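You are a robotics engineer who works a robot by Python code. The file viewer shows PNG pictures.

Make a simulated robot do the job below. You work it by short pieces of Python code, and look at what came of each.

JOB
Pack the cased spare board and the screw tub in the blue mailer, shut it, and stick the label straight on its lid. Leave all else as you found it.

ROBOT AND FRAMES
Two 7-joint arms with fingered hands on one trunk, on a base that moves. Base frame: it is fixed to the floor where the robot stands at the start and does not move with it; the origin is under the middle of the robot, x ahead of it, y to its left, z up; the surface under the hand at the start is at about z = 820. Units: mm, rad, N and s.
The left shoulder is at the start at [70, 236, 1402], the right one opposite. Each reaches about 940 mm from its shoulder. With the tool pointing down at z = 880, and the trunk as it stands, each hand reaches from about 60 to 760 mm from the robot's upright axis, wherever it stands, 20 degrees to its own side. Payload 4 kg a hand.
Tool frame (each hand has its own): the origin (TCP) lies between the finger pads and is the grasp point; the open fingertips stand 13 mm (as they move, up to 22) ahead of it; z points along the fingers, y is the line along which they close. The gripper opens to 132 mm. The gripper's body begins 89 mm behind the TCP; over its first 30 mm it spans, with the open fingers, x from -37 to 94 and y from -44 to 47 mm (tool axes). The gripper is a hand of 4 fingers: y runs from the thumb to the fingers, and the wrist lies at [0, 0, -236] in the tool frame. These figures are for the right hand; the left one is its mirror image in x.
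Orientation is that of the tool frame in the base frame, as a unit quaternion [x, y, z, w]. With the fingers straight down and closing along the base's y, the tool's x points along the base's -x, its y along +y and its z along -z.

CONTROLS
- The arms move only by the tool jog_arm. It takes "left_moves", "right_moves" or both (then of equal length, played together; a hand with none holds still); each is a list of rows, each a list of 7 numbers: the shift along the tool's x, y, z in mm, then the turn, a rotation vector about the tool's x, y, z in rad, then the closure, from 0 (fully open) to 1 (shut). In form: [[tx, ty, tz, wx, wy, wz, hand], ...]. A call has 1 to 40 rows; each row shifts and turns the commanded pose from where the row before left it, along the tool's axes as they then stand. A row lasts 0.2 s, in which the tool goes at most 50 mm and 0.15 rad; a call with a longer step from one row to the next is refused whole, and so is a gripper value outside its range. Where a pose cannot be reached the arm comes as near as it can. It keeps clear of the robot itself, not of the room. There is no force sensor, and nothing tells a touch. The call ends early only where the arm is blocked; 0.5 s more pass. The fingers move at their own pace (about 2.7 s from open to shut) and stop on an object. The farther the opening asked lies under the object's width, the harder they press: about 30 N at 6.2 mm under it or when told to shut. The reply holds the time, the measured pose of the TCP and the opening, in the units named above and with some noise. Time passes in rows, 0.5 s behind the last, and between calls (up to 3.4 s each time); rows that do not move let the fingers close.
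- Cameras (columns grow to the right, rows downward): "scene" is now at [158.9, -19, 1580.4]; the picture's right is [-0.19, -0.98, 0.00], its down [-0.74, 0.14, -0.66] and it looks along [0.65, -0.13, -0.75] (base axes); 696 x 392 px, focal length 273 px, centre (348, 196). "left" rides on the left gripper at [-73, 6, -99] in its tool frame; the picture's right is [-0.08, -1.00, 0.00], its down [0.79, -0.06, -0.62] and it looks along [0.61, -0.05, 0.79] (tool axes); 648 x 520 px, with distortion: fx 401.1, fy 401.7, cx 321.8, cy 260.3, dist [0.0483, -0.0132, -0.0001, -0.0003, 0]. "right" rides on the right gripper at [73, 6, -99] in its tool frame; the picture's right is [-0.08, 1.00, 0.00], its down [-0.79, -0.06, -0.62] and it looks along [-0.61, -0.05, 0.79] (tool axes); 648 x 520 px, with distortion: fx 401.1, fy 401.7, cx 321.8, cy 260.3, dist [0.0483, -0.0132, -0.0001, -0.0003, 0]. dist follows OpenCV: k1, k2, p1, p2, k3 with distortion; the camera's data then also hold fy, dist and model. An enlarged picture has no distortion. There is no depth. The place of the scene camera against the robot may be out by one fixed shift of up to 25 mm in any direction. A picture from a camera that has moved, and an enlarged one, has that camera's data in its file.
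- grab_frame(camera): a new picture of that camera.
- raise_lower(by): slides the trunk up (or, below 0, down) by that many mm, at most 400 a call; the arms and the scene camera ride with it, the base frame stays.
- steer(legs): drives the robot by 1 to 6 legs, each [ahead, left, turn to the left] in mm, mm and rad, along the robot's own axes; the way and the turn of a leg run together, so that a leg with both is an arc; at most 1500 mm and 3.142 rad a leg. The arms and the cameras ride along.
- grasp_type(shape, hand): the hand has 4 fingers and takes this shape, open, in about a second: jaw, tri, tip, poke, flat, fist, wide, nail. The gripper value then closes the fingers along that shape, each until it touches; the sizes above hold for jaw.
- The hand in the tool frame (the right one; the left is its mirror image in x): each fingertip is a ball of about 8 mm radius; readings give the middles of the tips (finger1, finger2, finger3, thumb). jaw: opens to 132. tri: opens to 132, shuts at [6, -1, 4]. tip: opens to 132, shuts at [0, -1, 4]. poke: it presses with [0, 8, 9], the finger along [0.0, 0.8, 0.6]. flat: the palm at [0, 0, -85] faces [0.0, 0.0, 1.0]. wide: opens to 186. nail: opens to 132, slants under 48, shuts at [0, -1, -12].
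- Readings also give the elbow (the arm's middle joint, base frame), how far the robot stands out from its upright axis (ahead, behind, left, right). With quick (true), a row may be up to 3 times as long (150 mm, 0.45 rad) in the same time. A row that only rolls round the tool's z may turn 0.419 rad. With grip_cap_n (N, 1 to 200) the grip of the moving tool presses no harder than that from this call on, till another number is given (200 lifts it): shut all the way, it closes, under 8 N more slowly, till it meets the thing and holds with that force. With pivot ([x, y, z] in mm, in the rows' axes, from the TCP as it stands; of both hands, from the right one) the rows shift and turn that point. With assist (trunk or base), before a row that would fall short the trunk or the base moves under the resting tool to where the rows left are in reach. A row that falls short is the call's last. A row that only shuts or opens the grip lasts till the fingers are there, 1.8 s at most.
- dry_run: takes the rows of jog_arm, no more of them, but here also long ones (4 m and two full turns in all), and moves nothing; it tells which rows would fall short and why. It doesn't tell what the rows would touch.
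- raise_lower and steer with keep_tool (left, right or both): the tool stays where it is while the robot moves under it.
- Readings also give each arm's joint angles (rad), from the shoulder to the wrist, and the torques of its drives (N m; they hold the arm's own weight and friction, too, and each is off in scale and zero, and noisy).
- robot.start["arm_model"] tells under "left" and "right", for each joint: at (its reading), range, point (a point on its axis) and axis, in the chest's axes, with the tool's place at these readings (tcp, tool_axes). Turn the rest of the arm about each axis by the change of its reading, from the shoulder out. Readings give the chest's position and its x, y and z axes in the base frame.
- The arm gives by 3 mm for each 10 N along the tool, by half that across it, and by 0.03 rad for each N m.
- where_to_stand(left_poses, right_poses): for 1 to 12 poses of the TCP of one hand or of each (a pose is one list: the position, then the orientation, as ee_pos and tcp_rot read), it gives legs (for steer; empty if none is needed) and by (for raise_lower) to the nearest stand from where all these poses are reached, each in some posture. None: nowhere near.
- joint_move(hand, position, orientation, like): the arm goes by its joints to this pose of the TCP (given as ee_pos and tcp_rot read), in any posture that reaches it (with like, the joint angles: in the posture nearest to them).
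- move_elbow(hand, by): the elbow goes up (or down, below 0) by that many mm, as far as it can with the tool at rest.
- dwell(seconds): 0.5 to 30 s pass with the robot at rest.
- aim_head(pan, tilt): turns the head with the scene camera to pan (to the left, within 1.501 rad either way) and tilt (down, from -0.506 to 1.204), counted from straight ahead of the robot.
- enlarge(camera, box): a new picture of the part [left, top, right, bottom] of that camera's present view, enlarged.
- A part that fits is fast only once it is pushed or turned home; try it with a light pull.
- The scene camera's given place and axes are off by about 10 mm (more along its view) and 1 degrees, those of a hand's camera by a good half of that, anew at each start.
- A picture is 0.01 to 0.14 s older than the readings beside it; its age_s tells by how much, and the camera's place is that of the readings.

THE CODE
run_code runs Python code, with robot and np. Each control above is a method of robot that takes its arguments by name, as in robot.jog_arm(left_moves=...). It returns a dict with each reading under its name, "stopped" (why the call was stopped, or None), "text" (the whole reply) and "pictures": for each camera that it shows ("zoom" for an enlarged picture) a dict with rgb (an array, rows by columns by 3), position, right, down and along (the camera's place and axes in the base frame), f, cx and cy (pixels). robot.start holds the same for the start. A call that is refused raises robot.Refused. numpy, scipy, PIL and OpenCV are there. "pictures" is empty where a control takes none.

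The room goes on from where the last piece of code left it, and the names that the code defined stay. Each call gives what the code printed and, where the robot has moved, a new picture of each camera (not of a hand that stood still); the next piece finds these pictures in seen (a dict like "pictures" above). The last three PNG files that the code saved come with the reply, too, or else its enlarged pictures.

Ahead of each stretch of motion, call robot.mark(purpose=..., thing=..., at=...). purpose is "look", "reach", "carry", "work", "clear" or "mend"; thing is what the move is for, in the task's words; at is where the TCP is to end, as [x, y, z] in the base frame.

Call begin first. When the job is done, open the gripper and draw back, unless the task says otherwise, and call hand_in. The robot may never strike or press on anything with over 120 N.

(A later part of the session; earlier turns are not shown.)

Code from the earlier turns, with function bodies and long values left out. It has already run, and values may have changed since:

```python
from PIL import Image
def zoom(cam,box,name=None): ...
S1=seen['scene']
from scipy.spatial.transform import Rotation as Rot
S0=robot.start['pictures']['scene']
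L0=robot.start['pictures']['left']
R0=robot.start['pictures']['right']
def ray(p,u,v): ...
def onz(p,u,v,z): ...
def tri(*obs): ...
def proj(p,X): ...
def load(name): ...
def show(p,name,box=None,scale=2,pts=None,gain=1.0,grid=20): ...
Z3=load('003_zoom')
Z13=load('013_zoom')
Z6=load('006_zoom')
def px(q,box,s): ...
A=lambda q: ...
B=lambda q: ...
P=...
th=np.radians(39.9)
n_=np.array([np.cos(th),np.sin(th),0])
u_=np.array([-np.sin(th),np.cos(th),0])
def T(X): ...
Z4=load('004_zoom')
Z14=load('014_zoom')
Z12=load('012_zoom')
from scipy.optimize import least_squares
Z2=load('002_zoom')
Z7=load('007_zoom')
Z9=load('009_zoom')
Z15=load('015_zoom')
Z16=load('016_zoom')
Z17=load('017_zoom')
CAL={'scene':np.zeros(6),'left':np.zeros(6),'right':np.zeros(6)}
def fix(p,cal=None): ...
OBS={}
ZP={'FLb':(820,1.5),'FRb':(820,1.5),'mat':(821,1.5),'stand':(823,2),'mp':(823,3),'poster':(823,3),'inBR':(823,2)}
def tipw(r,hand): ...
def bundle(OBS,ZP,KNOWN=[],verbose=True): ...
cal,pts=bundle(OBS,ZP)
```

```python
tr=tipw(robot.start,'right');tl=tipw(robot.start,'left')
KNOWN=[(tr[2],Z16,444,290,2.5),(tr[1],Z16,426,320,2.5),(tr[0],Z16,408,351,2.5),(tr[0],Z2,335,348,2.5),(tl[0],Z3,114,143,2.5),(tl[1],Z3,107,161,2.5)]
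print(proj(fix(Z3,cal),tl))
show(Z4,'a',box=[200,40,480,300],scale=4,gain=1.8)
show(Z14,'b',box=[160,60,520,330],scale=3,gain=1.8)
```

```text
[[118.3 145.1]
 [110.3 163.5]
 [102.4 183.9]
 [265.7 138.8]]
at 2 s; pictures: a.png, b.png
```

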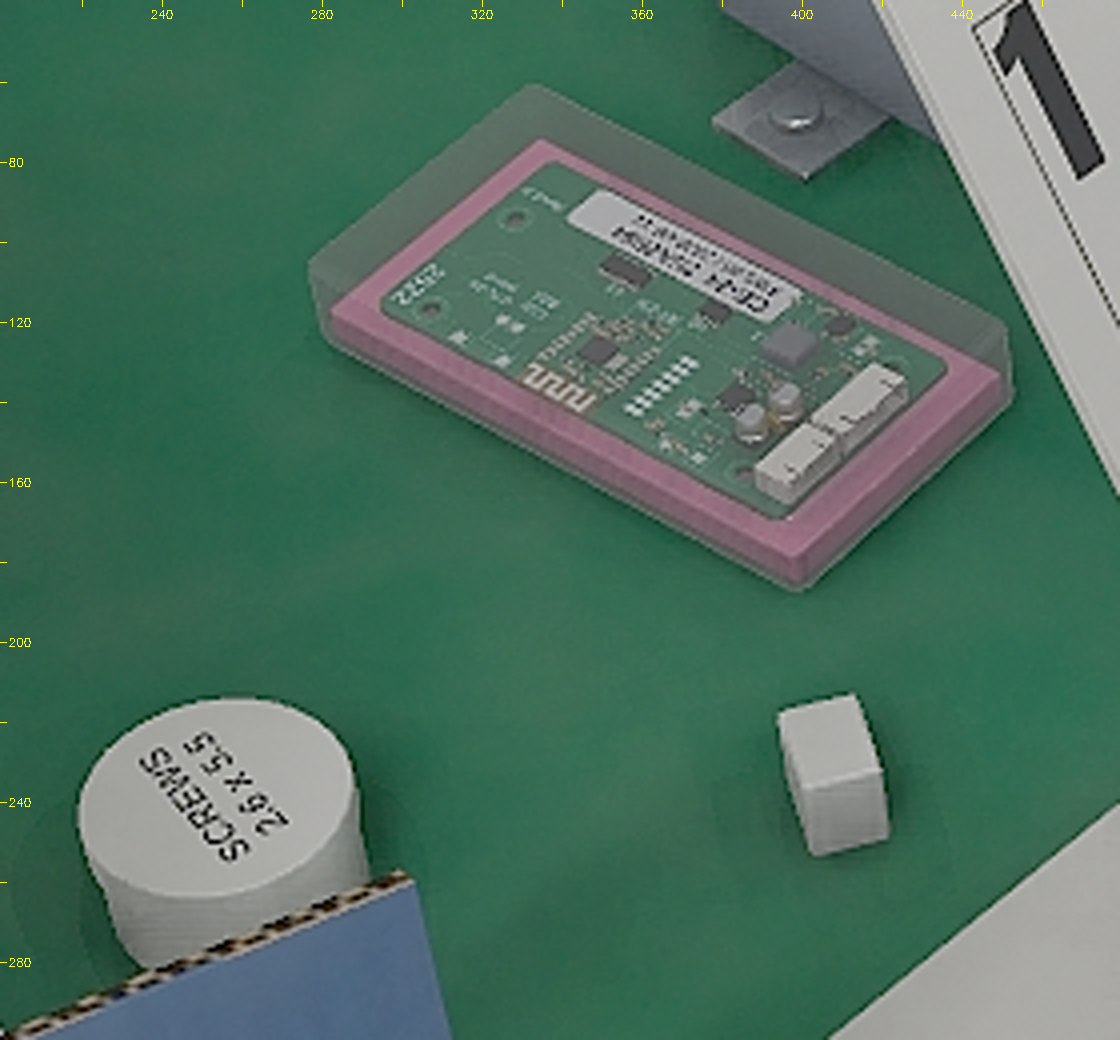

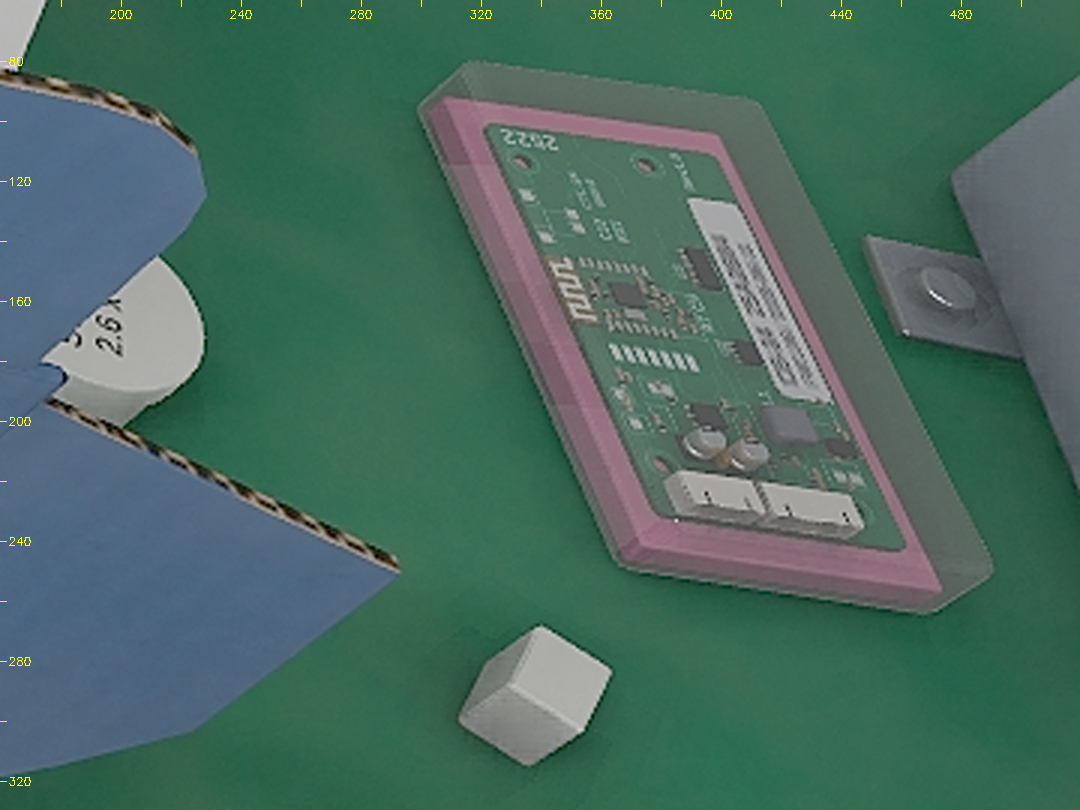

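```python
A4=lambda q:px(q,[200,40],4);B14=lambda q:px(q,[160,60],3)
for k,a,b in [('bFLb',(798,592),(620,570)),('bFRb',(1014,402),(932,614)),('bBLb',(322,340),(417,110)),('bBRt',(533,84),(758,100)),('bBLt',(307,264),(470,61)),('bFRt',(1006,322),(993,572)),('hole1',(430,309),(521,161)),('hole2',(515,218),(647,165)),('tub26',(268,822),(112,345)),('foot',(713,123),(865,238))]:
    OBS[k]=[(Z4,*A4(a)),(Z14,*B14(b))]
for k in ['bFLb','bFRb','bBLb']: ZP[k]=(820.5,1.5)
OBS['kpTR']=[(S0,234,152),(S1,564,191)]
OBS['kpTL']=[(S0,42,258),(S1,387,159)]
OBS['mpTL']=[(Z2,223,158),(S1,645,258)]
cal,pts=bundle(OBS,ZP,KNOWN); CAL.update(cal)
f4=fix(Z4)
for z in (845,850,855): print('tub',z,T(onz(f4,*A4((218,797)),z)),np.linalg.norm(onz(f4,*A4((78,815)),z)-onz(f4,*A4((357,780)),z)))
f12=fix(Z12)
for z in (880,890,900): print('label',z,[T(onz(f12,*q,z)) for q in [(277,85),(420,114),(325,285),(174,251)]])
print('disp',[T(onz(f12,*q,821)) for q in [(197,296),(418,344),(494,197)]])
for z in (880,890,900): print('disp top',z,[T(onz(f12,*q,z)) for q in [(397,245),(483,90),(265,47)]])
for uv in [(250,389),(440,175),(471,137)]: print('edge S0',T(onz(fix(S0),*uv,820)))
for uv in [(328,335),(500,387)]: print('edge S1',T(onz(fix(S1),*uv,820)))
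print('mp top right',T(onz(fix(S0),392,97,pts['mpTL'][2])),'bottom right',T(onz(fix(S0),414,163,824)))
```

```text
cost 12.939780811485438 dz 4.940131139313645
scene [1.1, 0.95, 0.22] [ 4.4  3.7 27.3]
left [0.14, -0.07, -0.15] [ 3.2 -3.1 -1.6]
right [0.01, 0.13, 0.02] [ 2.1 -0.1 -0.5]
FLt [384.7 157.  891.2] T [ 395.8 -126.3  891.2] [0.2, 0.1]
FLb [382.3 156.8 825. ] T [ 393.8 -125.   825. ] [0.4, 0.3]
FRt [536.2 -26.5 875.4] T [ 394.4 -364.3  875.4] [0.6, 0.4]
FRb [526.8 -27.2 825. ] T [ 386.7 -358.8  825. ] [0.5, 0.3]
hL [506.3 244.2 889.9] T [ 545.  -137.4  889.9] [0.7, 0.6]
hR [651.6  70.6 878. ] T [ 545.2 -363.8  878. ] [0.8, 0.5]
lidL [ 506.   240.8 1038.1] T [ 542.7 -139.8 1038.1] [1.1, 0.6, 0.1]
lidR [ 639.    75.3 1035.9] T [ 538.6 -352.1 1035.9] [0.4, 0.3]
wL [ 469.9  287.  1010. ] T [ 544.6  -81.2 1010. ] [0.4, 0.2, 0.2]
wR [ 674.1   29.  1009.6] T [ 535.8 -410.2 1009.6] [0.3, 0.2]
inBR [636.8  70.3 828.1] T [ 533.7 -354.5  828.1] [1.1, 0.7]
wL2 [470.8 287.5 956.8] T [545.6 -81.4 956.8] [2.1, 2.4, 0.1]
poster [428.2 389.7 829.3] T [578.5  24.3 829.3] [0.6, 0.7, 0.5]
mat [485.9 538.4 825.9] T [718.1 101.4 825.9] [0.6, 0.7]
red [418.3 440.2 829.5] T [603.3  69.3 829.5] [0.6, 0.6]
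usb [390.2 299.3 831.2] T [491.4 -20.7 831.2] [0.3, 0.6, 0.3]
wc [490.7 633.2 833.3] T [782.6 171.  833.3] [0.4, 0.6]
wc2 [842.6 -21.3 841.9] T [ 632.7 -556.8  841.9] [0.6, 0.5]
stand [788.2  -9.5 827.7] T [ 598.6 -512.9  827.7] [0.9, 0.7, 1.3]
mp [ 640.1 -128.5  826.9] T [ 408.6 -509.2  826.9] [0.4, 0.8, 0.1]
bFLb [892.3 -20.6 825.5] T [ 671.3 -588.2  825.5] [0.6, 0.6]
bFRb [931.1 -61.  825.5] T [ 675.2 -644.1  825.5] [0.6, 0.5]
bBLb [968.5  53.4 825.5] T [ 777.3 -580.3  825.5] [0.6, 0.5]
bBRt [1012.4   12.7  839.6] T [ 784.9 -639.6  839.6] [0.4, 0.4]
bBLt [969.2  53.4 843.2] T [ 777.8 -580.7  843.2] [0.2, 0.2]
bFRt [936.1 -61.4 838.8] T [ 678.8 -647.6  838.8] [0.2, 0.2]
hole1 [967.4  34.6 830.6] T [ 764.3 -593.9  830.6] [0.2, 0.2]
hole2 [985.9  18.7 832.2] T [ 768.3 -618.1  832.2] [0.1, 0.1]
tub26 [834.7  64.4 850.7] T [ 681.7 -486.   850.7] [0.0, 0.0]
foot [1012.6  -17.2  824.9] T [ 765.8 -662.7  824.9] [0.1, 0.1]
kpTR [ 803.3  147.8 1092.2] T [ 711.1 -401.9 1092.2] [0.1, 0.1]
kpTL [ 551.8  487.7 1083.5] T [ 736.2   20.2 1083.5] [0.3, 0.4]
mpTL [ 777.   -35.2 1074.8] T [ 573.5 -525.4 1074.8] [0.7, 1.6]
tub 845 [ 696.3 -487.6  845. ] 42.83682417914335
tub 850 [ 692.2 -485.1  850. ] 42.53618304189968
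tub 855 [ 688.1 -482.6  855. ] 42.23554190465603
label 880 [array([813.6, 399.6, 880. ]), array([811.3, 321.6, 880. ]), array([692.6, 323.9, 880. ]), array([695.3, 400.7, 880. ])]
label 890 [array([804. , 393.6, 890. ]), array([801.7, 316.7, 890. ]), array([684.8, 319. , 890. ]), array([687.4, 394.6, 890. ])]
label 900 [array([794.3, 387.5, 900. ]), array([792.1, 311.8, 900. ]), array([676.9, 314.1, 900. ]), array([679.5, 388.6, 900. ])]
disp [array([716.5, 412.1, 821. ]), array([714., 294., 821.]), array([818. , 290.7, 821. ])]
disp top 880 [array([724.4, 300.7, 880. ]), array([835.7, 296.8, 880. ]), array([839. , 417.2, 880. ])]
disp top 890 [array([716.1, 296.1, 890. ]), array([825.8, 292.3, 890. ]), array([829. , 410.9, 890. ])]
disp top 900 [array([707.7, 291.5, 900. ]), array([815.8, 287.8, 900. ]), array([819. , 404.6, 900. ])]
edge S0 [336.5 -73.9 820. ]
edge S0 [ 310.5 -980.3  820. ]
edge S0 [  310.8 -1305.7   820. ]
edge S1 [345.5  82.  820. ]
edge S1 [ 334.5 -322.2  820. ]
mp top right [ 557.1 -956.3 1074.8] bottom right [ 424.5 -975.   824. ]
at 2 s; pictures: none, as the robot has not moved
```

```python
th=np.radians(38.2); n_=np.array([np.cos(th),np.sin(th),0]); u_=np.array([-np.sin(th),np.cos(th),0]); z_=np.array([0,0,1.])
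RT=np.array([n_,u_,z_]).T   # table axes in base
def T(X): return np.asarray(X,float)@RT
def W(X): return np.asarray(X,float)@RT.T
for k in pts: print(k,T(pts[k]))
AM=robot.start['arm_model']
def rotm(a,t):
    a=np.asarray(a,float);a=a/np.linalg.norm(a);K=np.array([[0,-a[2],a[1]],[a[2],0,-a[0]],[-a[1],a[0],0]])
    return np.eye(3)+np.sin(t)*K+(1-np.cos(t))*K@K
def fk(hand,q):
    m=AM[hand];Rm=np.eye(3);t=np.zeros(3);ps=[];ax=[]
    for i in range(7):
        p=np.array(m['point'][i]);a=np.array(m['axis'][i])
        ps.append(Rm@p+t);ax.append(Rm@a)
        Ri=rotm(a,q[i]-m['at'][i]); t=t+Rm@(p-Ri@p); Rm=Rm@Ri
    return Rm@np.array(m['tcp'])+t, Rm@np.array(m['tool_axes']).T, np.array(ps), np.array(ax)
for h in ('left','right'):
    p,Rm,ps,ax=fk(h,robot.start[h+'_joint angles']); C=np.array(robot.start['chest axes']).T
    print(h,C@p+robot.start['chest position'],robot.start[h+'_ee_pos'],np.linalg.norm(np.diff(ps,axis=0),axis=1))
    p,Rm,ps,ax=fk(h,np.zeros(7)); print(p,np.round(Rm,2).tolist());print(ps);print(np.round(ax,2).tolist())
print(robot.dry_run(left_moves=[[0,0,-80,0,0,0,0]])['text'])
```

```text
FLt [ 399.4 -114.5  891.2]
FLb [ 397.4 -113.2  825. ]
FRt [ 405.  -352.4  875.4]
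FRb [ 397.1 -347.2  825. ]
hL [ 548.9 -121.2  889.9]
hR [ 555.7 -347.5  878. ]
lidL [ 546.6 -123.7 1038.1]
lidR [ 548.8 -336.  1035.9]
wL [ 546.8  -65.1 1010. ]
wR [ 547.7 -394.1 1009.6]
inBR [ 544.  -338.5  828.1]
wL2 [547.8 -65.2 956.8]
poster [577.5  41.4 829.3]
mat [714.8 122.6 825.9]
red [600.9  87.2 829.5]
usb [491.8  -6.1 831.2]
wc [777.2 194.1 833.3]
wc2 [ 649.  -537.8  841.9]
stand [ 613.5 -494.9  827.7]
mp [ 423.6 -496.9  826.9]
bFLb [ 688.5 -568.   825.5]
bFRb [ 694.  -623.7  825.5]
bBLb [ 794.2 -557.   825.5]
bBRt [ 803.5 -616.1  839.6]
bBLt [ 794.7 -557.4  843.2]
bFRt [ 697.7 -627.2  838.8]
hole1 [ 781.6 -571.   830.6]
hole2 [ 786.3 -595.1  832.2]
tub26 [ 695.8 -465.6  850.7]
foot [ 785.1 -639.7  824.9]
kpTR [ 722.7 -380.6 1092.2]
kpTL [ 735.2   42.  1083.5]
mpTL [ 588.8 -508.2 1074.8]
left [ 559.   281.7 1058.5] [562.9, 282.8, 1056.2] [ 73.3 104.2 245.2 281.9  78.5  55. ]
[  68.4  235.1 -941.6] [[-0.0, 1.0, 0.0], [1.0, 0.0, 0.0], [0.0, 0.0, -1.0]]
[[  64.6  161.1    0.7]
 [  64.5  234.4    0.8]
 [  65.   234.5 -103.5]
 [  97.4  234.6 -346.5]
 [  67.   234.9 -626.8]
 [  67.4  234.9 -705.3]
 [  67.6  235.  -760.3]]
[[0.0, -1.0, -0.0], [1.0, -0.0, 0.0], [-0.0, -0.0, 1.0], [0.0, -1.0, -0.0], [1.0, -0.0, 0.0], [0.0, -1.0, -0.0], [-0.0, -0.0, 1.0]]
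right [ 584.1 -195.3  985.6] [587.5, -193.8, 983.5] [ 73.2 104.2 245.1 281.9  78.5  55. ]
[  68.3 -235.8 -942. ] [[-0.0, 1.0, 0.0], [1.0, 0.0, 0.0], [0.0, 0.0, -1.0]]
[[  64.6 -163.4    0.4]
 [  64.6 -236.6    0.3]
 [  65.  -236.6 -103.9]
 [  97.4 -236.4 -346.9]
 [  67.1 -236.1 -627.1]
 [  67.4 -236.  -705.7]
 [  67.6 -236.  -760.7]]
[[0.0, -1.0, -0.0], [-1.0, -0.0, -0.0], [0.0, 0.0, -1.0], [0.0, -1.0, -0.0], [-1.0, -0.0, -0.0], [0.0, -1.0, -0.0], [0.0, 0.0, -1.0]]
every row is in reach
left fingertips at the last pose, as now bent (base frame): [[584.0, 356.0, 1132.0], [561.0, 356.0, 1132.0], [538.0, 356.0, 1132.0], [561.0, 206.0, 1133.0]]
at 2 s; pictures: scene
```

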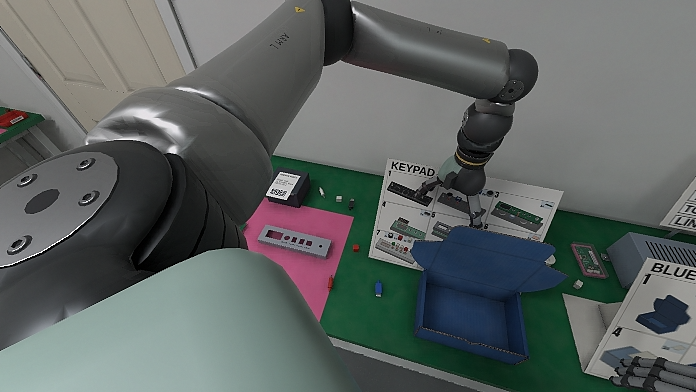

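```python
def lim(hand):
    r=np.array(AM[hand]['range']);return r[:,0]+0.03,r[:,1]-0.03
def ik(hand,pc,Rc,q0,w=0.01):
    lo,hi=lim(hand);q0=np.clip(np.array(q0,float),lo+1e-4,hi-1e-4)
    def res(q):
        p,Rm,_,_=fk(hand,q)
        return np.concatenate([(p-pc)/100,Rot.from_matrix(Rm@Rc.T).as_rotvec(),w*(q-q0)])
    s=least_squares(res,q0,bounds=(lo,hi))
    return s.x,np.linalg.norm(s.fun[:3])*100+np.linalg.norm(s.fun[3:6])*100
def frame(z,y):
    z=np.array(z,float);z/=np.linalg.norm(z);y=np.array(y,float);y=y-z*(y@z);y/=np.linalg.norm(y)
    return np.array([np.cross(y,z),y,z]).T
DOWN=frame([0,0,-1],[0,1,0])
rng=np.random.default_rng(0)
def sols(hand,pT,RTool,chest,N=30):
    out=[];lo,hi=lim(hand)
    for i in range(N):
        q,e=ik(hand,np.array(pT,float)-chest,RTool,rng.uniform(lo,hi),w=0.001)
        if e<1.5: out.append((q,fk(hand,q)[2]+chest))
    out.sort(key=lambda a:-a[1][3][2])
    return out
for nr,dz in [(0,-100),(60,0),(100,0),(60,-60)]:
    chest=np.array([nr+9,-260,1401+dz])
    ss=sols('right',[745,-591,848],DOWN,chest,N=16)
    print(nr,dz,len(ss))
    for q,ps in ss[::3]: print('  ',np.round(q,2).tolist(),'elbow',ps[3],'j5',ps[4])
```

```text
0 -100 0
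60 0 5
   [0.99, 0.22, -0.16, 0.22, -0.63, -1.13, -1.08] elbow [ 435.9 -567.7 1242.5] j5 [ 682.2 -624.2 1117.7]
   [0.8, 0.13, 0.09, 0.56, -0.12, -1.37, -1.61] elbow [ 403.  -544.2 1185. ] j5 [ 668.1 -587.8 1099.7]
100 0 13
   [1.44, 0.33, -2.54, 0.81, -0.65, 0.51, 0.8] elbow [ 501.7 -592.4 1332. ] j5 [ 717.5 -564.4 1152.9]
   [1.43, -0.01, 2.54, 0.8, 0.69, 0.49, 2.05] elbow [ 514.5 -509.7 1328.6] j5 [ 712.1 -608.2 1153.5]
   [1.23, 0.36, -1.84, 0.53, -1.1, 0.16, 0.25] elbow [ 487.7 -591.  1282.7] j5 [ 742.1 -579.2 1161.9]
   [1.15, 0.34, -1.44, 0.38, -1.2, -0.13, -0.01] elbow [ 484.3 -581.6 1267.7] j5 [ 745.  -601.1 1162.2]
   [0.93, 0.34, -0.5, 0.45, -1.16, -0.91, -0.44] elbow [ 456.6 -599.4 1225.3] j5 [ 718.3 -647.2 1132.2]
60 -60 13
   [1.48, 0.27, -2.54, 0.66, -0.77, 0.66, 0.72] elbow [ 470.  -571.4 1287.4] j5 [ 713.6 -555.  1146.6]
   [1.48, 0.04, 2.54, 0.64, 0.79, 0.65, 2.15] elbow [ 476.4 -527.1 1284.7] j5 [ 705.4 -616.7 1147. ]
   [1.46, 0.27, -2.46, 0.61, -0.84, 0.63, 0.64] elbow [ 469.1 -569.6 1280.1] j5 [ 717.5 -553.8 1147.7]
   [1.17, 0.26, -0.51, 0.13, -1.09, -0.93, -0.6] elbow [ 456.9 -572.  1234.3] j5 [ 709.6 -642.8 1131.5]
   [0.74, 0.11, 0.12, 0.84, -0.1, -1.59, -1.64] elbow [ 389.9 -539.3 1108.7] j5 [ 666.7 -585.7 1082.8]
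at 2 s; pictures: none, as the robot has not moved
```

```python
zz=zoom('left',[80,320,500,520]); zz['cam']='left'
show(zz,'a',scale=2,gain=2.0)
zz2=zoom('right',[0,0,440,330]); zz2['cam']='right'
show(zz2,'b',scale=1.5,gain=2.0)
try:
    r=robot.where_to_stand(right_poses=[list(W([745,-591,848]))+list(Rot.from_matrix(RT@DOWN).as_quat())])
    print(r['text'])
except Exception as e: print(e)
```

```text
legs: [[375.0, 0.0, 0.0]]
by: -200.0
at 2 s; pictures: scene, a.png, b.png
```

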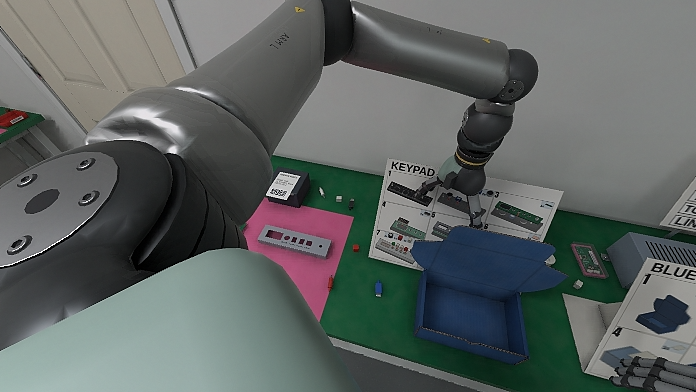

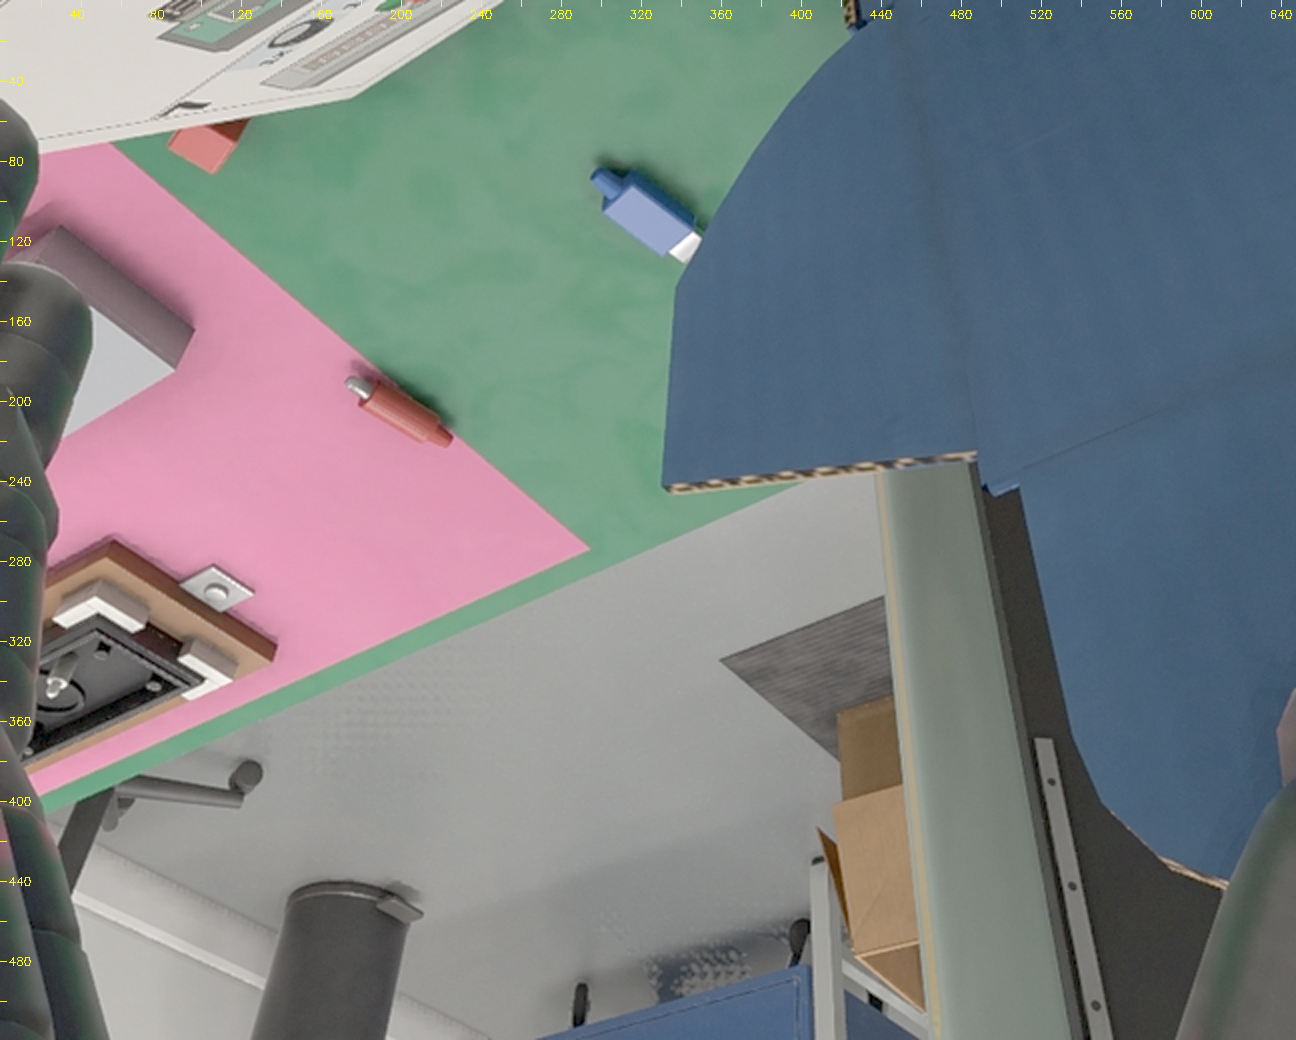

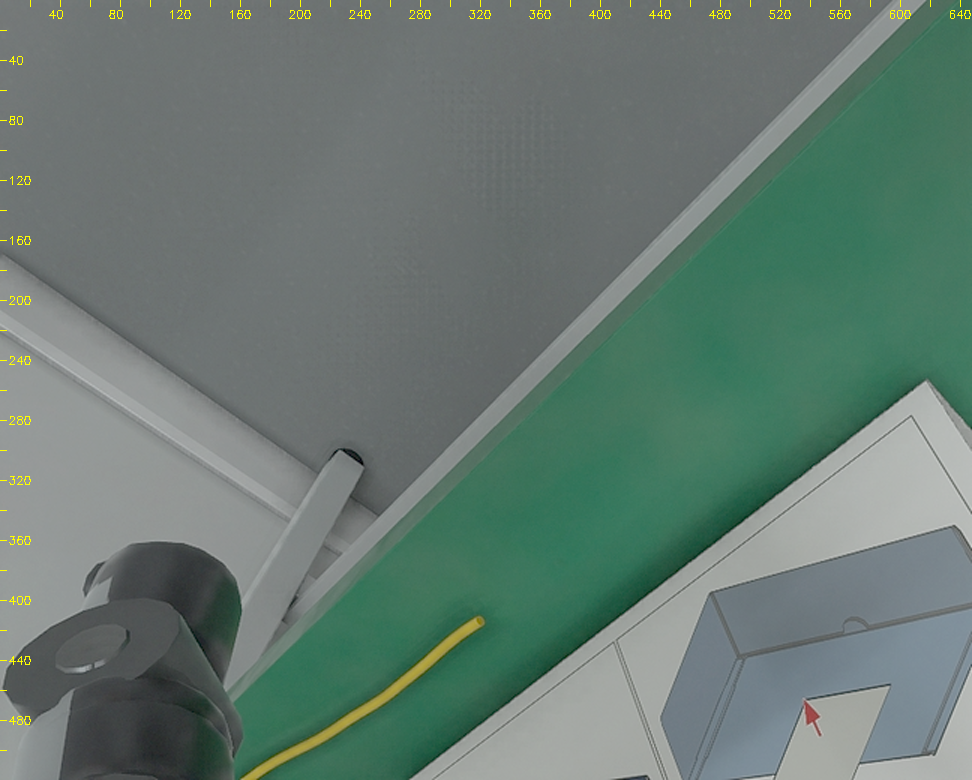

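```python
ch0=np.array([6,1.5,1401.3])
qr=np.array(robot.start['right_joint angles'])
for tgt in ([560,-225,1140],[480,-260,1140]):
    ss=sols('right',tgt,DOWN,ch0,N=24)
    print(tgt)
    for q,ps in ss[::2]:
        path=np.array([fk('right',qr+(q-qr)*s)[0]+ch0 for s in np.linspace(0,1,11)])
        a,b=path[0],path[-1];d=(b-a)/np.linalg.norm(b-a)
        dev=max(np.linalg.norm((p-a)-d*np.clip((p-a)@d,0,np.linalg.norm(b-a))) for p in path)
        print('  ',np.round(q,2).tolist(),'elbow',ps[3],'dev',round(dev),'minz',path[:,2].min().round(),'max n',T(path)[:,0].max().round())
```

```text
[560, -225, 1140]
   [-1.12, 2.54, 1.04, 1.68, -1.26, 0.34, 1.02] elbow [ 348.2 -410.7 1518.6] dev 549 minz 930.0 max n 340.0
   [1.93, 0.63, -1.96, 1.65, -1.38, 0.27, 0.98] elbow [ 352.9 -417.5 1494.6] dev 382 minz 988.0 max n 631.0
   [1.88, 0.65, -1.88, 1.63, -1.44, 0.24, 0.97] elbow [ 354.8 -420.6 1482. ] dev 370 minz 988.0 max n 626.0
   [1.88, 0.65, -1.88, 1.63, -1.44, 0.24, 0.97] elbow [ 354.8 -420.6 1482. ] dev 370 minz 988.0 max n 626.0
   [1.88, 0.65, -1.88, 1.63, -1.44, 0.24, 0.97] elbow [ 354.8 -420.6 1482. ] dev 370 minz 988.0 max n 626.0
[480, -260, 1140]
   [-0.74, 2.54, 0.55, 2.05, -0.88, 0.39, 1.23] elbow [ 287.6 -419.6 1602.8] dev 421 minz 961.0 max n 340.0
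   [2.09, 0.83, -2.11, 2.0, -1.3, 0.26, 1.12] elbow [ 299.3 -472.5 1515.4] dev 443 minz 988.0 max n 606.0
at 2 s; pictures: none, as the robot has not moved
```

```python
def pathinfo(hand,qa,qb,ch):
    F=[fk(hand,qa+(qb-qa)*s) for s in np.linspace(0,1,15)]
    path=np.array([f[0]+ch for f in F])
    a,b=path[0],path[-1];d=(b-a)/np.linalg.norm(b-a)
    dev=max(np.linalg.norm((p-a)-d*np.clip((p-a)@d,0,np.linalg.norm(b-a))) for p in path)
    return dev,path
for tilt in (30,45,60):
  for tgt in ([600,-230,1150],[560,-120,1150]):
    Rt=rotm([0,1,0],-np.radians(tilt))@DOWN
    ss=sols('right',tgt,Rt,ch0,N=30)
    print(tilt,tgt)
    for q,ps in ss[::4]:
        dev,path=pathinfo('right',qr,q,ch0)
        print('  ',np.round(q,2).tolist(),'elbow',ps[3],'dev',round(dev),'minz',path[:,2].min().round(),'max n',T(path)[:,0].max().round())
r=robot.dry_run(right_moves=[[0,0,-160,0,0,0,0]]);print(r.keys(),r['text'])
```

```text
30 [600, -230, 1150]
   [2.31, 0.6, -2.52, 2.05, -0.75, -0.17, 1.28] elbow [ 306.4 -417.  1583.1] dev 436 minz 988.0 max n 620.0
   [2.24, 0.68, -2.4, 2.04, -0.85, -0.2, 1.24] elbow [ 308.  -435.9 1559.6] dev 410 minz 988.0 max n 614.0
   [1.53, 0.87, -1.43, 1.97, -1.44, -0.44, 1.05] elbow [ 318.1 -480.8 1397. ] dev 253 minz 988.0 max n 541.0
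   [1.53, 0.87, -1.43, 1.97, -1.44, -0.44, 1.05] elbow [ 318.1 -480.8 1397. ] dev 253 minz 988.0 max n 541.0
   [0.39, -0.0, -0.01, 2.07, -0.01, -1.95, -1.55] elbow [ 234.1 -234.4 1093.6] dev 11 minz 988.0 max n 343.0
30 [560, -120, 1150]
   [2.39, 0.19, -2.54, 2.13, -0.64, -0.15, 1.71] elbow [ 322.9 -283.6 1637.5] dev 468 minz 988.0 max n 621.0
   [1.75, 0.57, -1.69, 2.07, -1.44, -0.4, 1.48] elbow [ 374.6 -397.9 1453.7] dev 292 minz 988.0 max n 587.0
   [1.75, 0.57, -1.69, 2.07, -1.44, -0.4, 1.48] elbow [ 374.6 -397.9 1453.7] dev 292 minz 988.0 max n 587.0
45 [600, -230, 1150]
   [-0.83, 2.54, 0.52, 2.2, -0.6, -0.58, 1.3] elbow [ 305.6 -420.3 1580.7] dev 477 minz 962.0 max n 340.0
   [1.11, 0.92, -1.03, 2.14, -1.44, -0.84, 0.96] elbow [ 286.3 -494.6 1313.6] dev 166 minz 988.0 max n 466.0
   [0.2, -0.01, 0.0, 2.21, -0.07, -1.64, -1.51] elbow [ 173.  -232.3 1068.2] dev 16 minz 988.0 max n 347.0
45 [560, -120, 1150]
   [1.95, 0.48, -2.04, 2.23, -1.26, -0.68, 1.73] elbow [ 374.2 -370.2 1507.7] dev 324 minz 988.0 max n 580.0
   [1.76, 0.54, -1.82, 2.22, -1.44, -0.74, 1.69] elbow [ 379.  -389.1 1454.7] dev 282 minz 988.0 max n 567.0
   [0.69, 0.57, -1.1, 2.25, 0.93, -1.78, -1.31] elbow [ 277.8 -400.1 1174.7] dev 71 minz 988.0 max n 395.0
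60 [600, -230, 1150]
   [-0.95, 2.47, 0.46, 2.28, -0.35, -1.01, 1.09] elbow [ 313.6 -441.2 1543.4] dev 485 minz 955.0 max n 340.0
   [1.5, 1.1, -1.8, 2.27, -0.55, -1.07, 0.6] elbow [ 255.  -530.5 1382.7] dev 194 minz 988.0 max n 476.0
   [0.96, 1.11, -1.19, 2.27, -0.6, -1.11, 0.38] elbow [ 226.3 -532.8 1308. ] dev 122 minz 988.0 max n 415.0
   [0.67, 1.04, -0.86, 2.27, -0.62, -1.13, 0.23] elbow [ 207.9 -523.5 1261.5] dev 96 minz 988.0 max n 378.0
   [0.22, 0.73, -0.32, 2.27, -0.59, -1.19, -0.26] elbow [ 159.4 -459.3 1149.7] dev 94 minz 988.0 max n 340.0
60 [560, -120, 1150]
   [1.46, 0.6, -2.22, 2.29, 1.44, -1.58, -0.92] elbow [ 367.1 -411.1 1349.5] dev 147 minz 988.0 max n 490.0
   [1.02, 0.82, -1.58, 2.33, 0.5, -1.5, -0.49] elbow [ 293.1 -466.8 1265.9] dev 111 minz 988.0 max n 437.0
   [0.72, 0.79, -1.11, 2.33, -0.19, -1.5, -0.13] elbow [ 257.2 -460.6 1212. ] dev 110 minz 988.0 max n 403.0
   [0.6, 0.71, -0.9, 2.33, -0.56, -1.51, 0.06] elbow [ 246.5 -442.3 1183.1] dev 106 minz 988.0 max n 392.0
   [0.11, -0.14, -0.61, 2.29, 1.44, -1.01, -2.68] elbow [ 136.5 -169.8 1065.4] dev 77 minz 988.0 max n 433.0
dict_keys(['stopped', 'text', 'right hand would fall short', 'right fingertips at the last pose, as now bent (base frame)', 'pictures']) right hand would fall short: row 1 (row 1: joint 6 at its end (1 is at the shoulder); short by 154.0 mm and 0.0 rad; another posture of the arm reaches the last pose; with assist the robot looks for a place from which the rows are in reach)
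right fingertips at the last pose, as now bent (base frame): [[563.0, -121.0, 1140.0], [586.0, -121.0, 1140.0], [609.0, -121.0, 1140.0], [586.0, -270.0, 1141.0]]
at 2 s; pictures: scene
```

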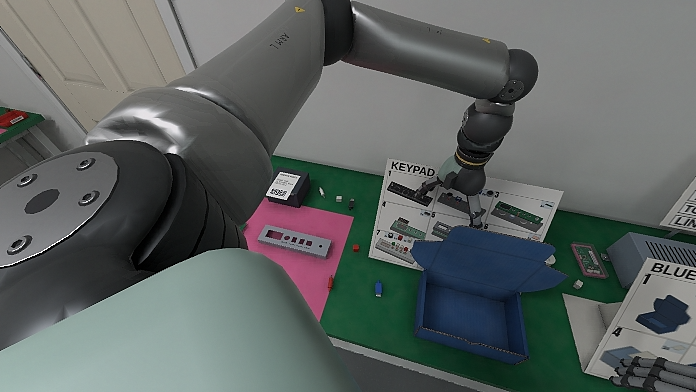

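```python
print('back edge',T(onz(fix(S1),600,222,823)),T(onz(fix(S1),300,160,823)))
f14=fix(Z14)
print('burn box bottom',T(onz(f14,477,120,823)),T(onz(f14,556,308,823)),'top',T(onz(f14,590,35,900)))
X,e=tri((fix(Z2),208,131),(fix(Z14),590,35));print('burn top corner',T(X),e)
print('sign',T(tri((fix(S0),304,127),(fix(S1),659,225))[0]))
def quad(a,b,c,d,step=8):
    a,b,c,d=[np.array(x,float) for x in (a,b,c,d)]
    n1=max(2,int(np.linalg.norm(b-a)/step));n2=max(2,int(np.linalg.norm(d-a)/step))
    s,t=np.meshgrid(np.linspace(0,1,n1),np.linspace(0,1,n2));s=s.reshape(-1,1);t=t.reshape(-1,1)
    return (1-t)*((1-s)*a+s*b)+t*((1-s)*d+s*c)
from scipy.spatial import cKDTree
OB={'guide':np.vstack([quad([424,-497,824],[440,-950,824],[596,-950,1078],[589,-506,1078]),quad([500,-560,824],[605,-560,824],[560,-560,1000],[540,-560,1000])]),
'keypad':quad([577,42,824],[567,-380,824],[723,-381,1092],[735,42,1092]),
'lid':np.vstack([quad([550,-122,882],[552,-346,882],[548,-336,1092],[546,-124,1092]),quad([547,-65,930],[548,-395,930],[548,-395,1020],[547,-65,1020])]),
'burn':np.vstack([quad([700,-658,824],[840,-650,824],[840,-650,905],[700,-658,905]),quad([700,-658,905],[840,-650,905],[840,-860,905],[700,-860,905])]),
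'wall':quad([905,700,824],[905,-1100,824],[905,-1100,1700],[905,700,1700],25)}
OBT={k:cKDTree(v) for k,v in OB.items()}
def hand_spheres(hand,gap=132):
    sx=1 if hand=='right' else -1
    g=gap/2+8;S=[]
    for s in np.linspace(0,1,7):
        z=10-s*95
        for x in (-23,0,23): S.append([x,g*(1-s)+35*s,z,11])
        S.append([0,-(g*(1-s)+35*s),z,12])
    for z in (-115,-150,-190): S.append([0,0,z,47])
    S.append([sx*73,6,-103,24]);S.append([sx*55,6,-130,22]);S.append([0,0,-236,52])
    return np.array(S,float)
def clear(hand,q,chest,Rch=np.eye(3),gap=132,skip=()):
    p,Rm,ps,_=fk(hand,q);S=hand_spheres(hand,gap)
    C=[S[:,:3]@Rm.T+p];rad=[S[:,3]]
    for a,b,r_ in ((ps[2],ps[3],55),(ps[3],ps[4],48),(ps[4],ps[5],45)):
        C.append(a+(b-a)*np.linspace(0,1,9)[:,None]);rad.append(np.full(9,r_))
    C=np.vstack(C)@Rch.T+chest;rad=np.concatenate(rad)
    out={k:round(float((t.query(C)[0]-rad).min())) for k,t in OBT.items() if k not in skip}
    out['table']=round(float((C[:,2]-rad-823)[C[:,0]>300].min())) if (C[:,0]>300).any() else 999
    return out
def minclear(L): return {k:min(d[k] for d in L) for k in L[0]}
Rt=rotm([0,1,0],-np.radians(52))@DOWN
q1,e=ik('right',np.array([590,-240,1165])-ch0,Rt,[1.25,1.0,-1.35,2.18,-1.0,-0.85,0.8]);print(np.round(q1,2).tolist(),e,fk('right',q1)[2][3]+ch0)
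dev,path=pathinfo('right',qr,q1,ch0);print(dev);print(T(path))
print(minclear([clear('right',qr+(q1-qr)*s,T(ch0),RT.T) for s in np.linspace(0,1,15)]))
ql=np.array(robot.start['left_joint angles']);print(clear('left',ql,T(ch0),RT.T))
```

```text
back edge [ 922.2 -680.4  823. ] [943.9 411.5 823. ]
burn box bottom [ 807.2 -663.9  823. ] [ 679.4 -664.5  823. ] top [ 824.1 -680.6  900. ]
burn top corner [ 806.9 -662.8  918.1] [0.8, 0.8]
sign [ 824.1 -718.   953.5]
[1.31, 1.06, -1.34, 2.27, -1.17, -0.9, 0.93] 0.011835931559688373 [ 261.7 -523.6 1358.7]
191.59432068472194
[[ 339.7 -515.4  987.7]
 [ 366.3 -555.9 1037.5]
 [ 391.5 -584.2 1090.5]
 [ 414.4 -600.  1142.4]
 [ 434.  -604.6 1189.6]
 [ 449.7 -600.2 1228.9]
 [ 460.8 -589.5 1258. ]
 [ 466.7 -575.6 1275.7]
 [ 466.8 -561.6 1281.9]
 [ 460.4 -549.9 1277.5]
 [ 446.9 -542.2 1264.1]
 [ 425.8 -539.4 1243.8]
 [ 396.8 -541.1 1219.1]
 [ 359.8 -546.4 1192.1]
 [ 315.2 -553.5 1165. ]]
{'guide': 91, 'keypad': 226, 'lid': 152, 'burn': 303, 'wall': 362, 'table': 144}
{'guide': 310, 'keypad': 14, 'lid': 10, 'burn': 502, 'wall': 206, 'table': 216}
at 2 s; pictures: none, as the robot has not moved
```

```python
OB['burn']=np.vstack([quad([679,-664,824],[807,-663,824],[807,-663,918],[679,-664,918]),quad([679,-664,918],[807,-663,918],[807,-860,918],[679,-860,918])])
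OBT['burn']=cKDTree(OB['burn'])
chT=np.array([109,-235,1401.])
for tilt,p1,qs in [(52,[590,-240,1165],q1),(52,[560,-240,1150],[0.1,0,0,2.25,0,-1.5,-1.5]),(70,[600,-240,1150],[0.0,0,0,2.25,0,-1.2,-1.5])]:
    Rt=rotm([0,1,0],-np.radians(tilt))@DOWN
    qa,e=ik('right',np.array(p1)-ch0,Rt,qs)
    for pz in (1130,1000):
        qb,e2=ik('right',np.array([700,-465,pz])-chT,DOWN,[1.8,0.5,-2.2,1.4,-1.1,0.3,1.0])
        dev,path=pathinfo('right',qa,qb,chT)
        print(tilt,pz,np.round(qa,2).tolist(),np.round(qb,2).tolist(),round(e+e2,1),round(dev),minclear([clear('right',qa+(qb-qa)*s,chT) for s in np.linspace(0,1,21)]))
```

```text
52 1130 [1.31, 1.06, -1.34, 2.27, -1.17, -0.9, 0.93] [1.99, 0.52, -2.16, 1.5, -1.23, 0.39, 0.94] 0.0 59 {'guide': 71, 'keypad': 0, 'lid': 101, 'burn': 206, 'wall': 153, 'table': 235}
52 1000 [1.31, 1.06, -1.34, 2.27, -1.17, -0.9, 0.93] [1.76, 0.48, -2.22, 1.42, -1.04, 0.25, 0.95] 0.0 45 {'guide': 39, 'keypad': -10, 'lid': 64, 'burn': 132, 'wall': 153, 'table': 146}
52 1130 [0.01, -0.04, 0.04, 2.38, -0.02, -1.48, -1.61] [1.99, 0.52, -2.16, 1.5, -1.23, 0.39, 0.94] 0.0 504 {'guide': 76, 'keypad': -8, 'lid': 14, 'burn': 225, 'wall': 122, 'table': 202}
52 1000 [0.01, -0.04, 0.04, 2.38, -0.02, -1.48, -1.61] [1.76, 0.48, -2.22, 1.42, -1.04, 0.25, 0.95] 0.0 495 {'guide': 41, 'keypad': -9, 'lid': -19, 'burn': 132, 'wall': 125, 'table': 116}
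70 1130 [-0.11, 0.03, 0.01, 2.28, -0.03, -0.95, -1.52] [1.99, 0.52, -2.16, 1.5, -1.23, 0.39, 0.94] 0.0 505 {'guide': 29, 'keypad': -6, 'lid': -7, 'burn': 225, 'wall': 112, 'table': 203}
70 1000 [-0.11, 0.03, 0.01, 2.28, -0.03, -0.95, -1.52] [1.76, 0.48, -2.22, 1.42, -1.04, 0.25, 0.95] 0.0 509 {'guide': 29, 'keypad': -9, 'lid': -20, 'burn': 132, 'wall': 114, 'table': 102}
at 2 s; pictures: none, as the robot has not moved
```

```python
from scipy.spatial.transform import Slerp
from scipy.ndimage import uniform_filter1d
ST={'r':robot.start}
GRIP={'left':0.0,'right':0.0}
def upd(r):
    if 'left_ee_pos' in r: ST['r']=r
    return r
def pose(hand):
    r=ST['r'];return np.array(r[hand+'_ee_pos'],float),Rot.from_quat(r[hand+'_tcp_rot']).as_matrix()
def poseT(hand):
    p,Rm=pose(hand);return T(p),RT.T@Rm
def g_(gap): return float(np.clip(1-gap/132,0,1))
def timeline(hand,wps,start=None):
    # wps: (posT,R_T,closure,vmax[,wmax]) in the bench frame; None keeps the last
    p,Rm=start or poseT(hand);Ps=[p];Rs=[Rm];Gs=[GRIP[hand]];ts=[0.]
    for w in wps:
        w=list(w)+[None]*(5-len(w))
        pp=Ps[-1] if w[0] is None else np.array(w[0],float);RR=Rs[-1] if w[1] is None else w[1];gg=Gs[-1] if w[2] is None else w[2]
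        v=w[3] or 42;wm=w[4] or 0.13
        ang=np.linalg.norm(Rot.from_matrix(Rs[-1].T@RR).as_rotvec())
        ts.append(ts[-1]+max(np.linalg.norm(pp-Ps[-1])/v,ang/wm,abs(gg-Gs[-1])/0.075,1e-3));Ps.append(pp);Rs.append(RR);Gs.append(gg)
    return np.array(ts),np.array(Ps),Rs,np.array(Gs)
def sample(tl,N=None,sm=1.5):
    ts,Ps,Rs,Gs=tl
    if N is None: N=int(np.ceil(ts[-1]+sm))
    K=20;tt=np.clip((np.arange(N*K+1)/K-sm/2)*ts[-1]/(N-sm),0,ts[-1])
    Pd=np.stack([np.interp(tt,ts,Ps[:,i]) for i in range(3)],1);Gd=np.interp(tt,ts,Gs)
    Q=Slerp(ts,Rot.from_matrix(np.array(Rs)))(tt).as_quat()
    for i in range(1,len(Q)):
        if Q[i]@Q[i-1]<0: Q[i]=-Q[i]
    w=max(1,int(sm*K))|1
    f=lambda a:uniform_filter1d(a,w,axis=0,mode='nearest')[::K]
    Pd2,Q2,G2=f(Pd),f(Q),f(Gd)
    Pd2[0],Pd2[-1]=Ps[0],Ps[-1];Q2[0],Q2[-1]=Q[0],Q[-1];G2[-1]=Gs[-1]
    return Pd2,Rot.from_quat(Q2).as_matrix(),G2
def torows(Pd,Rd,G):
    return [[*map(float,Rd[i-1].T@(Pd[i]-Pd[i-1])),*map(float,Rot.from_matrix(Rd[i-1].T@Rd[i]).as_rotvec()),float(np.clip(G[i],0,1))] for i in range(1,len(Pd))]
def plan(left=None,right=None,sm=1.5):
    tl={h:timeline(h,w) for h,w in (('left',left),('right',right)) if w}
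    N=max(int(np.ceil(t[0][-1]+sm)) for t in tl.values());N=max(N,int(sm)+1)
    return {h:sample(t,N,sm) for h,t in tl.items()}
def chestT():
    r=ST['r'];return T(r['chest position']),RT.T@np.array(r['chest axes']).T
def check(pl,skip=(),dry=True):
    c,Rc=chestT()
    for h,(Pd,Rd,G) in pl.items():
        q=np.array(ST['r'][h+'_joint angles']);L=[];em=0
        for p,Rm,g in zip(Pd,Rd,G):
            q,e=ik(h,Rc.T@(p-c),Rc.T@Rm,q);em=max(em,e);L.append(clear(h,q,c,Rc,132*(1-g),skip))
        print(h,len(Pd)-1,'rows; ik err',round(em,1),'q',np.round(q,2).tolist(),minclear(L))
    if dry:
        for h,v in pl.items():
            print(robot.dry_run(**{h+'_moves':torows(*v)[:40]})['text'])
def brief(r):
    for h in ('left','right'):
        p,Rm=poseT(h)
        print(h,'T',p,'z',np.round(Rm[:,2],2).tolist(),'y',np.round(Rm[:,1],2).tolist(),'gap',r[h+'_finger_gap'],'q',r[h+'_joint angles'],'elbow',T(r[h+'_elbow']))
    print('stopped',r['stopped'],'t',r['t'],'base',r['robot x, y, heading'],'chest',T(r['chest position']))
    extra=[k for k in r if k not in robot.start]
    for k in extra: print(k,r[k])
def run(pl,**kw):
    rows={h+'_moves':torows(*v) for h,v in pl.items()}
    N=len(next(iter(rows.values())))
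    for i in range(0,N,40):
        r=upd(robot.jog_arm(**{k:v[i:i+40] for k,v in rows.items()},**kw))
        if r['stopped']: break
    for h,v in pl.items(): GRIP[h]=float(v[2][-1])
    brief(r);return r
def mark(purpose,thing,pT): robot.mark(purpose=purpose,thing=thing,at=[round(float(x),1) for x in W(pT)])
def quatW(RTool): return [float(x) for x in Rot.from_matrix(RT@RTool).as_quat()]

a=np.radians(20)
RL_park=frame([0,-np.sin(a),-np.cos(a)],[-1,0,0])      # robot axes
p,Rm=poseT('left')
pl=plan(left=[(p+[6,0,55],None,None,30),(T([520,250,1150]),RT.T@rotm([0,0,1],0.5)@DOWN,g_(100)),(T([450,215,1150]),RT.T@RL_park,g_(50))])
check(pl)
print(W(pl['left'][0][-1]),W(pl['left'][0][-1]+pl['left'][1][-1]@np.array([0,74,5])))
Rt=rotm([0,1,0],-np.radians(52))@DOWN
q1,e=ik('right',np.array([590,-300,1165])-ch0,Rt,q1);print(np.round(q1,2).tolist(),e)
print(pathinfo('right',qr,q1,ch0)[0],minclear([clear('right',qr+(q1-qr)*s,T(ch0),RT.T) for s in np.linspace(0,1,15)]))
```

```text
left 16 rows; ik err 0.0 q [1.83, 1.09, -1.74, 2.11, -1.25, 0.31, -0.5] {'guide': 309, 'keypad': 9, 'lid': 13, 'burn': 496, 'wall': 199, 'table': 211}
every row is in reach
left fingertips at the last pose, as now bent (base frame): [[374.0, 234.0, 1138.0], [373.0, 213.0, 1146.0], [373.0, 191.0, 1154.0], [523.0, 213.0, 1147.0]]
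[ 450.  215. 1150.] [ 376.   213.3 1145.3]
[1.27, 1.27, -1.33, 2.26, -0.91, -0.79, 0.66] 0.021909738896467298
198.96584817876894 {'guide': 94, 'keypad': 226, 'lid': 152, 'burn': 282, 'wall': 386, 'table': 144}
at 2 s; pictures: scene
```

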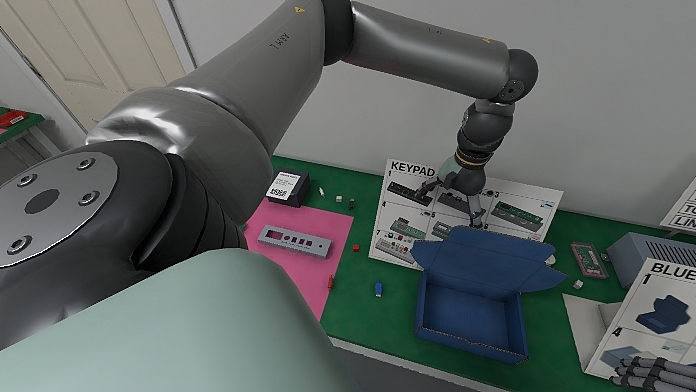

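```python
pl=plan(left=[(p+[1,0,60],None,None,30),(T([520,250,1150]),RT.T@rotm([0,0,1],0.5)@DOWN,g_(100)),(T([450,215,1150]),RT.T@RL_park,g_(50))])
robot.mark(purpose="reach",thing="blue mailer",at=[450,215,1150])
r=run(pl)
q1,e=ik('right',np.array([590,-300,1165])-ch0,Rt,[1.05,1.2,-1.1,2.26,-0.95,-0.85,0.55]);print(np.round(q1,2).tolist(),e,pathinfo('right',qr,q1,ch0)[0])
robot.mark(purpose="reach",thing="cased spare board",at=[590,-300,1165])
r=upd(robot.joint_move(hand='right',position=[590,-300,1165],orientation=[float(x) for x in Rot.from_matrix(Rt).as_quat()],like=[float(x) for x in q1]))
brief(r)
```

```text
left T [ 485.9 -106.7 1151.1] z [-0.21, -0.27, -0.94] y [-0.78, 0.62, -0.0] gap 49.9 q [2.002, 1.091, -1.951, 2.145, -1.148, 0.333, -0.469] elbow [ 521.   262.9 1468.6]
right T [ 342.  -515.3  983.9] z [-0.0, -0.0, -1.0] y [0.62, 0.79, -0.0] gap 131.7 q [0.438, -0.047, -0.047, 1.562, -0.058, -2.0, -1.456] elbow [  56.  -323.9 1104.1]
stopped None t 5.9 base [-3.1, 3.3, -0.0] chest [   5.4   -2.2 1402.2]
left joints allow a turn about the tool's z of [2.443, -3.491]
[1.05, 1.25, -1.08, 2.26, -0.97, -0.8, 0.63] 0.002659771584211659 169.68214309681503
left T [ 484.2 -109.7 1149. ] z [-0.21, -0.27, -0.94] y [-0.78, 0.62, -0.0] gap 49.9 q [2.005, 1.091, -1.95, 2.145, -1.152, 0.337, -0.469] elbow [ 517.7  264.6 1468.9]
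right T [ 278.4 -600.7 1165.4] z [0.62, -0.49, -0.61] y [0.62, 0.79, 0.0] gap 131.7 q [1.009, 1.248, -1.019, 2.265, -0.997, -0.81, 0.635] elbow [-192.7 -554.  1343.4]
stopped None t 10.7 base [-3.1, 3.3, -0.0] chest [   2.1   -2.5 1400.2]
at 11 s; pictures: scene, right, left
```

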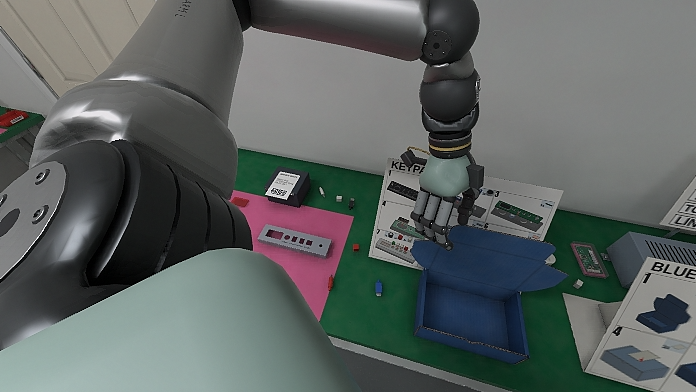

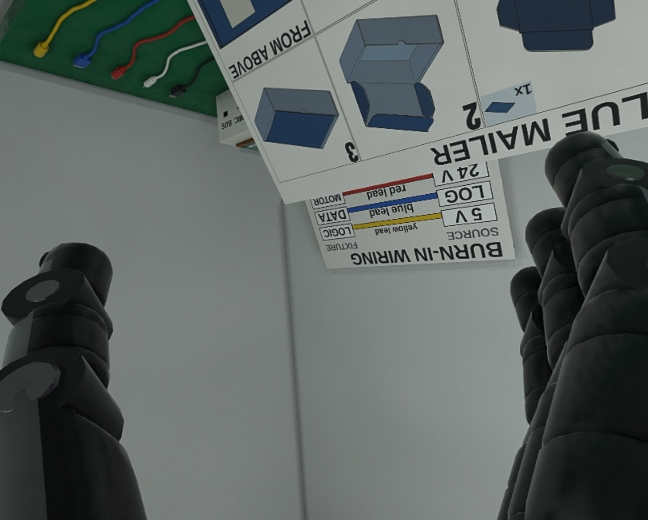

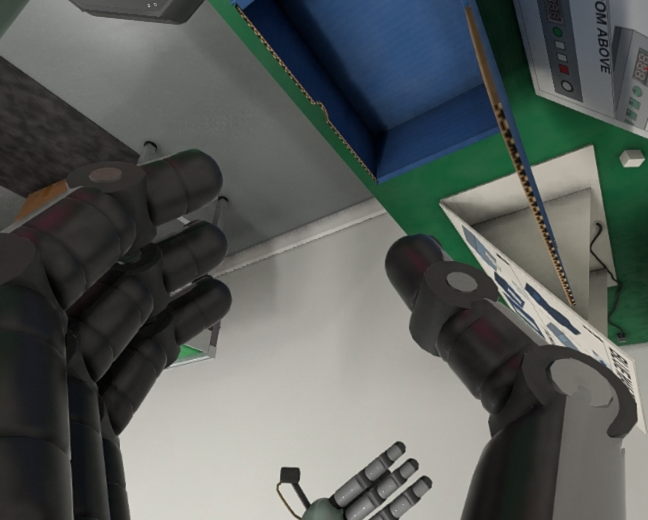

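```python
def grab(cam):
    p=dict(robot.grab_frame(camera=cam)['pictures'][cam]);p['cam']=cam;return p
def zoom(cam,box):
    p=dict(robot.enlarge(camera=cam,box=box)['pictures']['zoom']);p['cam']=cam;return p
def keep(c):
    p=dict(seen[c]);p['cam']=c;return p
L1=keep('left');R1=keep('right');S2=keep('scene');r1=ST['r']
print(r1['left_fingertips'])
zg=zoom('right',[190,0,510,200]);Image.fromarray(zg['rgb'][::-1,::-1]).resize((1296,1040)).save('a.png')
zh=zoom('scene',[390,120,510,260]);show(zh,'b',scale=2,gain=1.6)
ZL1=zoom('left',[220,0,648,340]);show(ZL1,'c',scale=2,gain=1.5)
```

```text
[[-23.0, 32.9, 5.0], [0.6, 33.4, 4.8], [22.8, 32.7, 5.0], [-0.3, -33.8, 3.4]]
at 11 s; pictures: a.png, b.png, c.png
```

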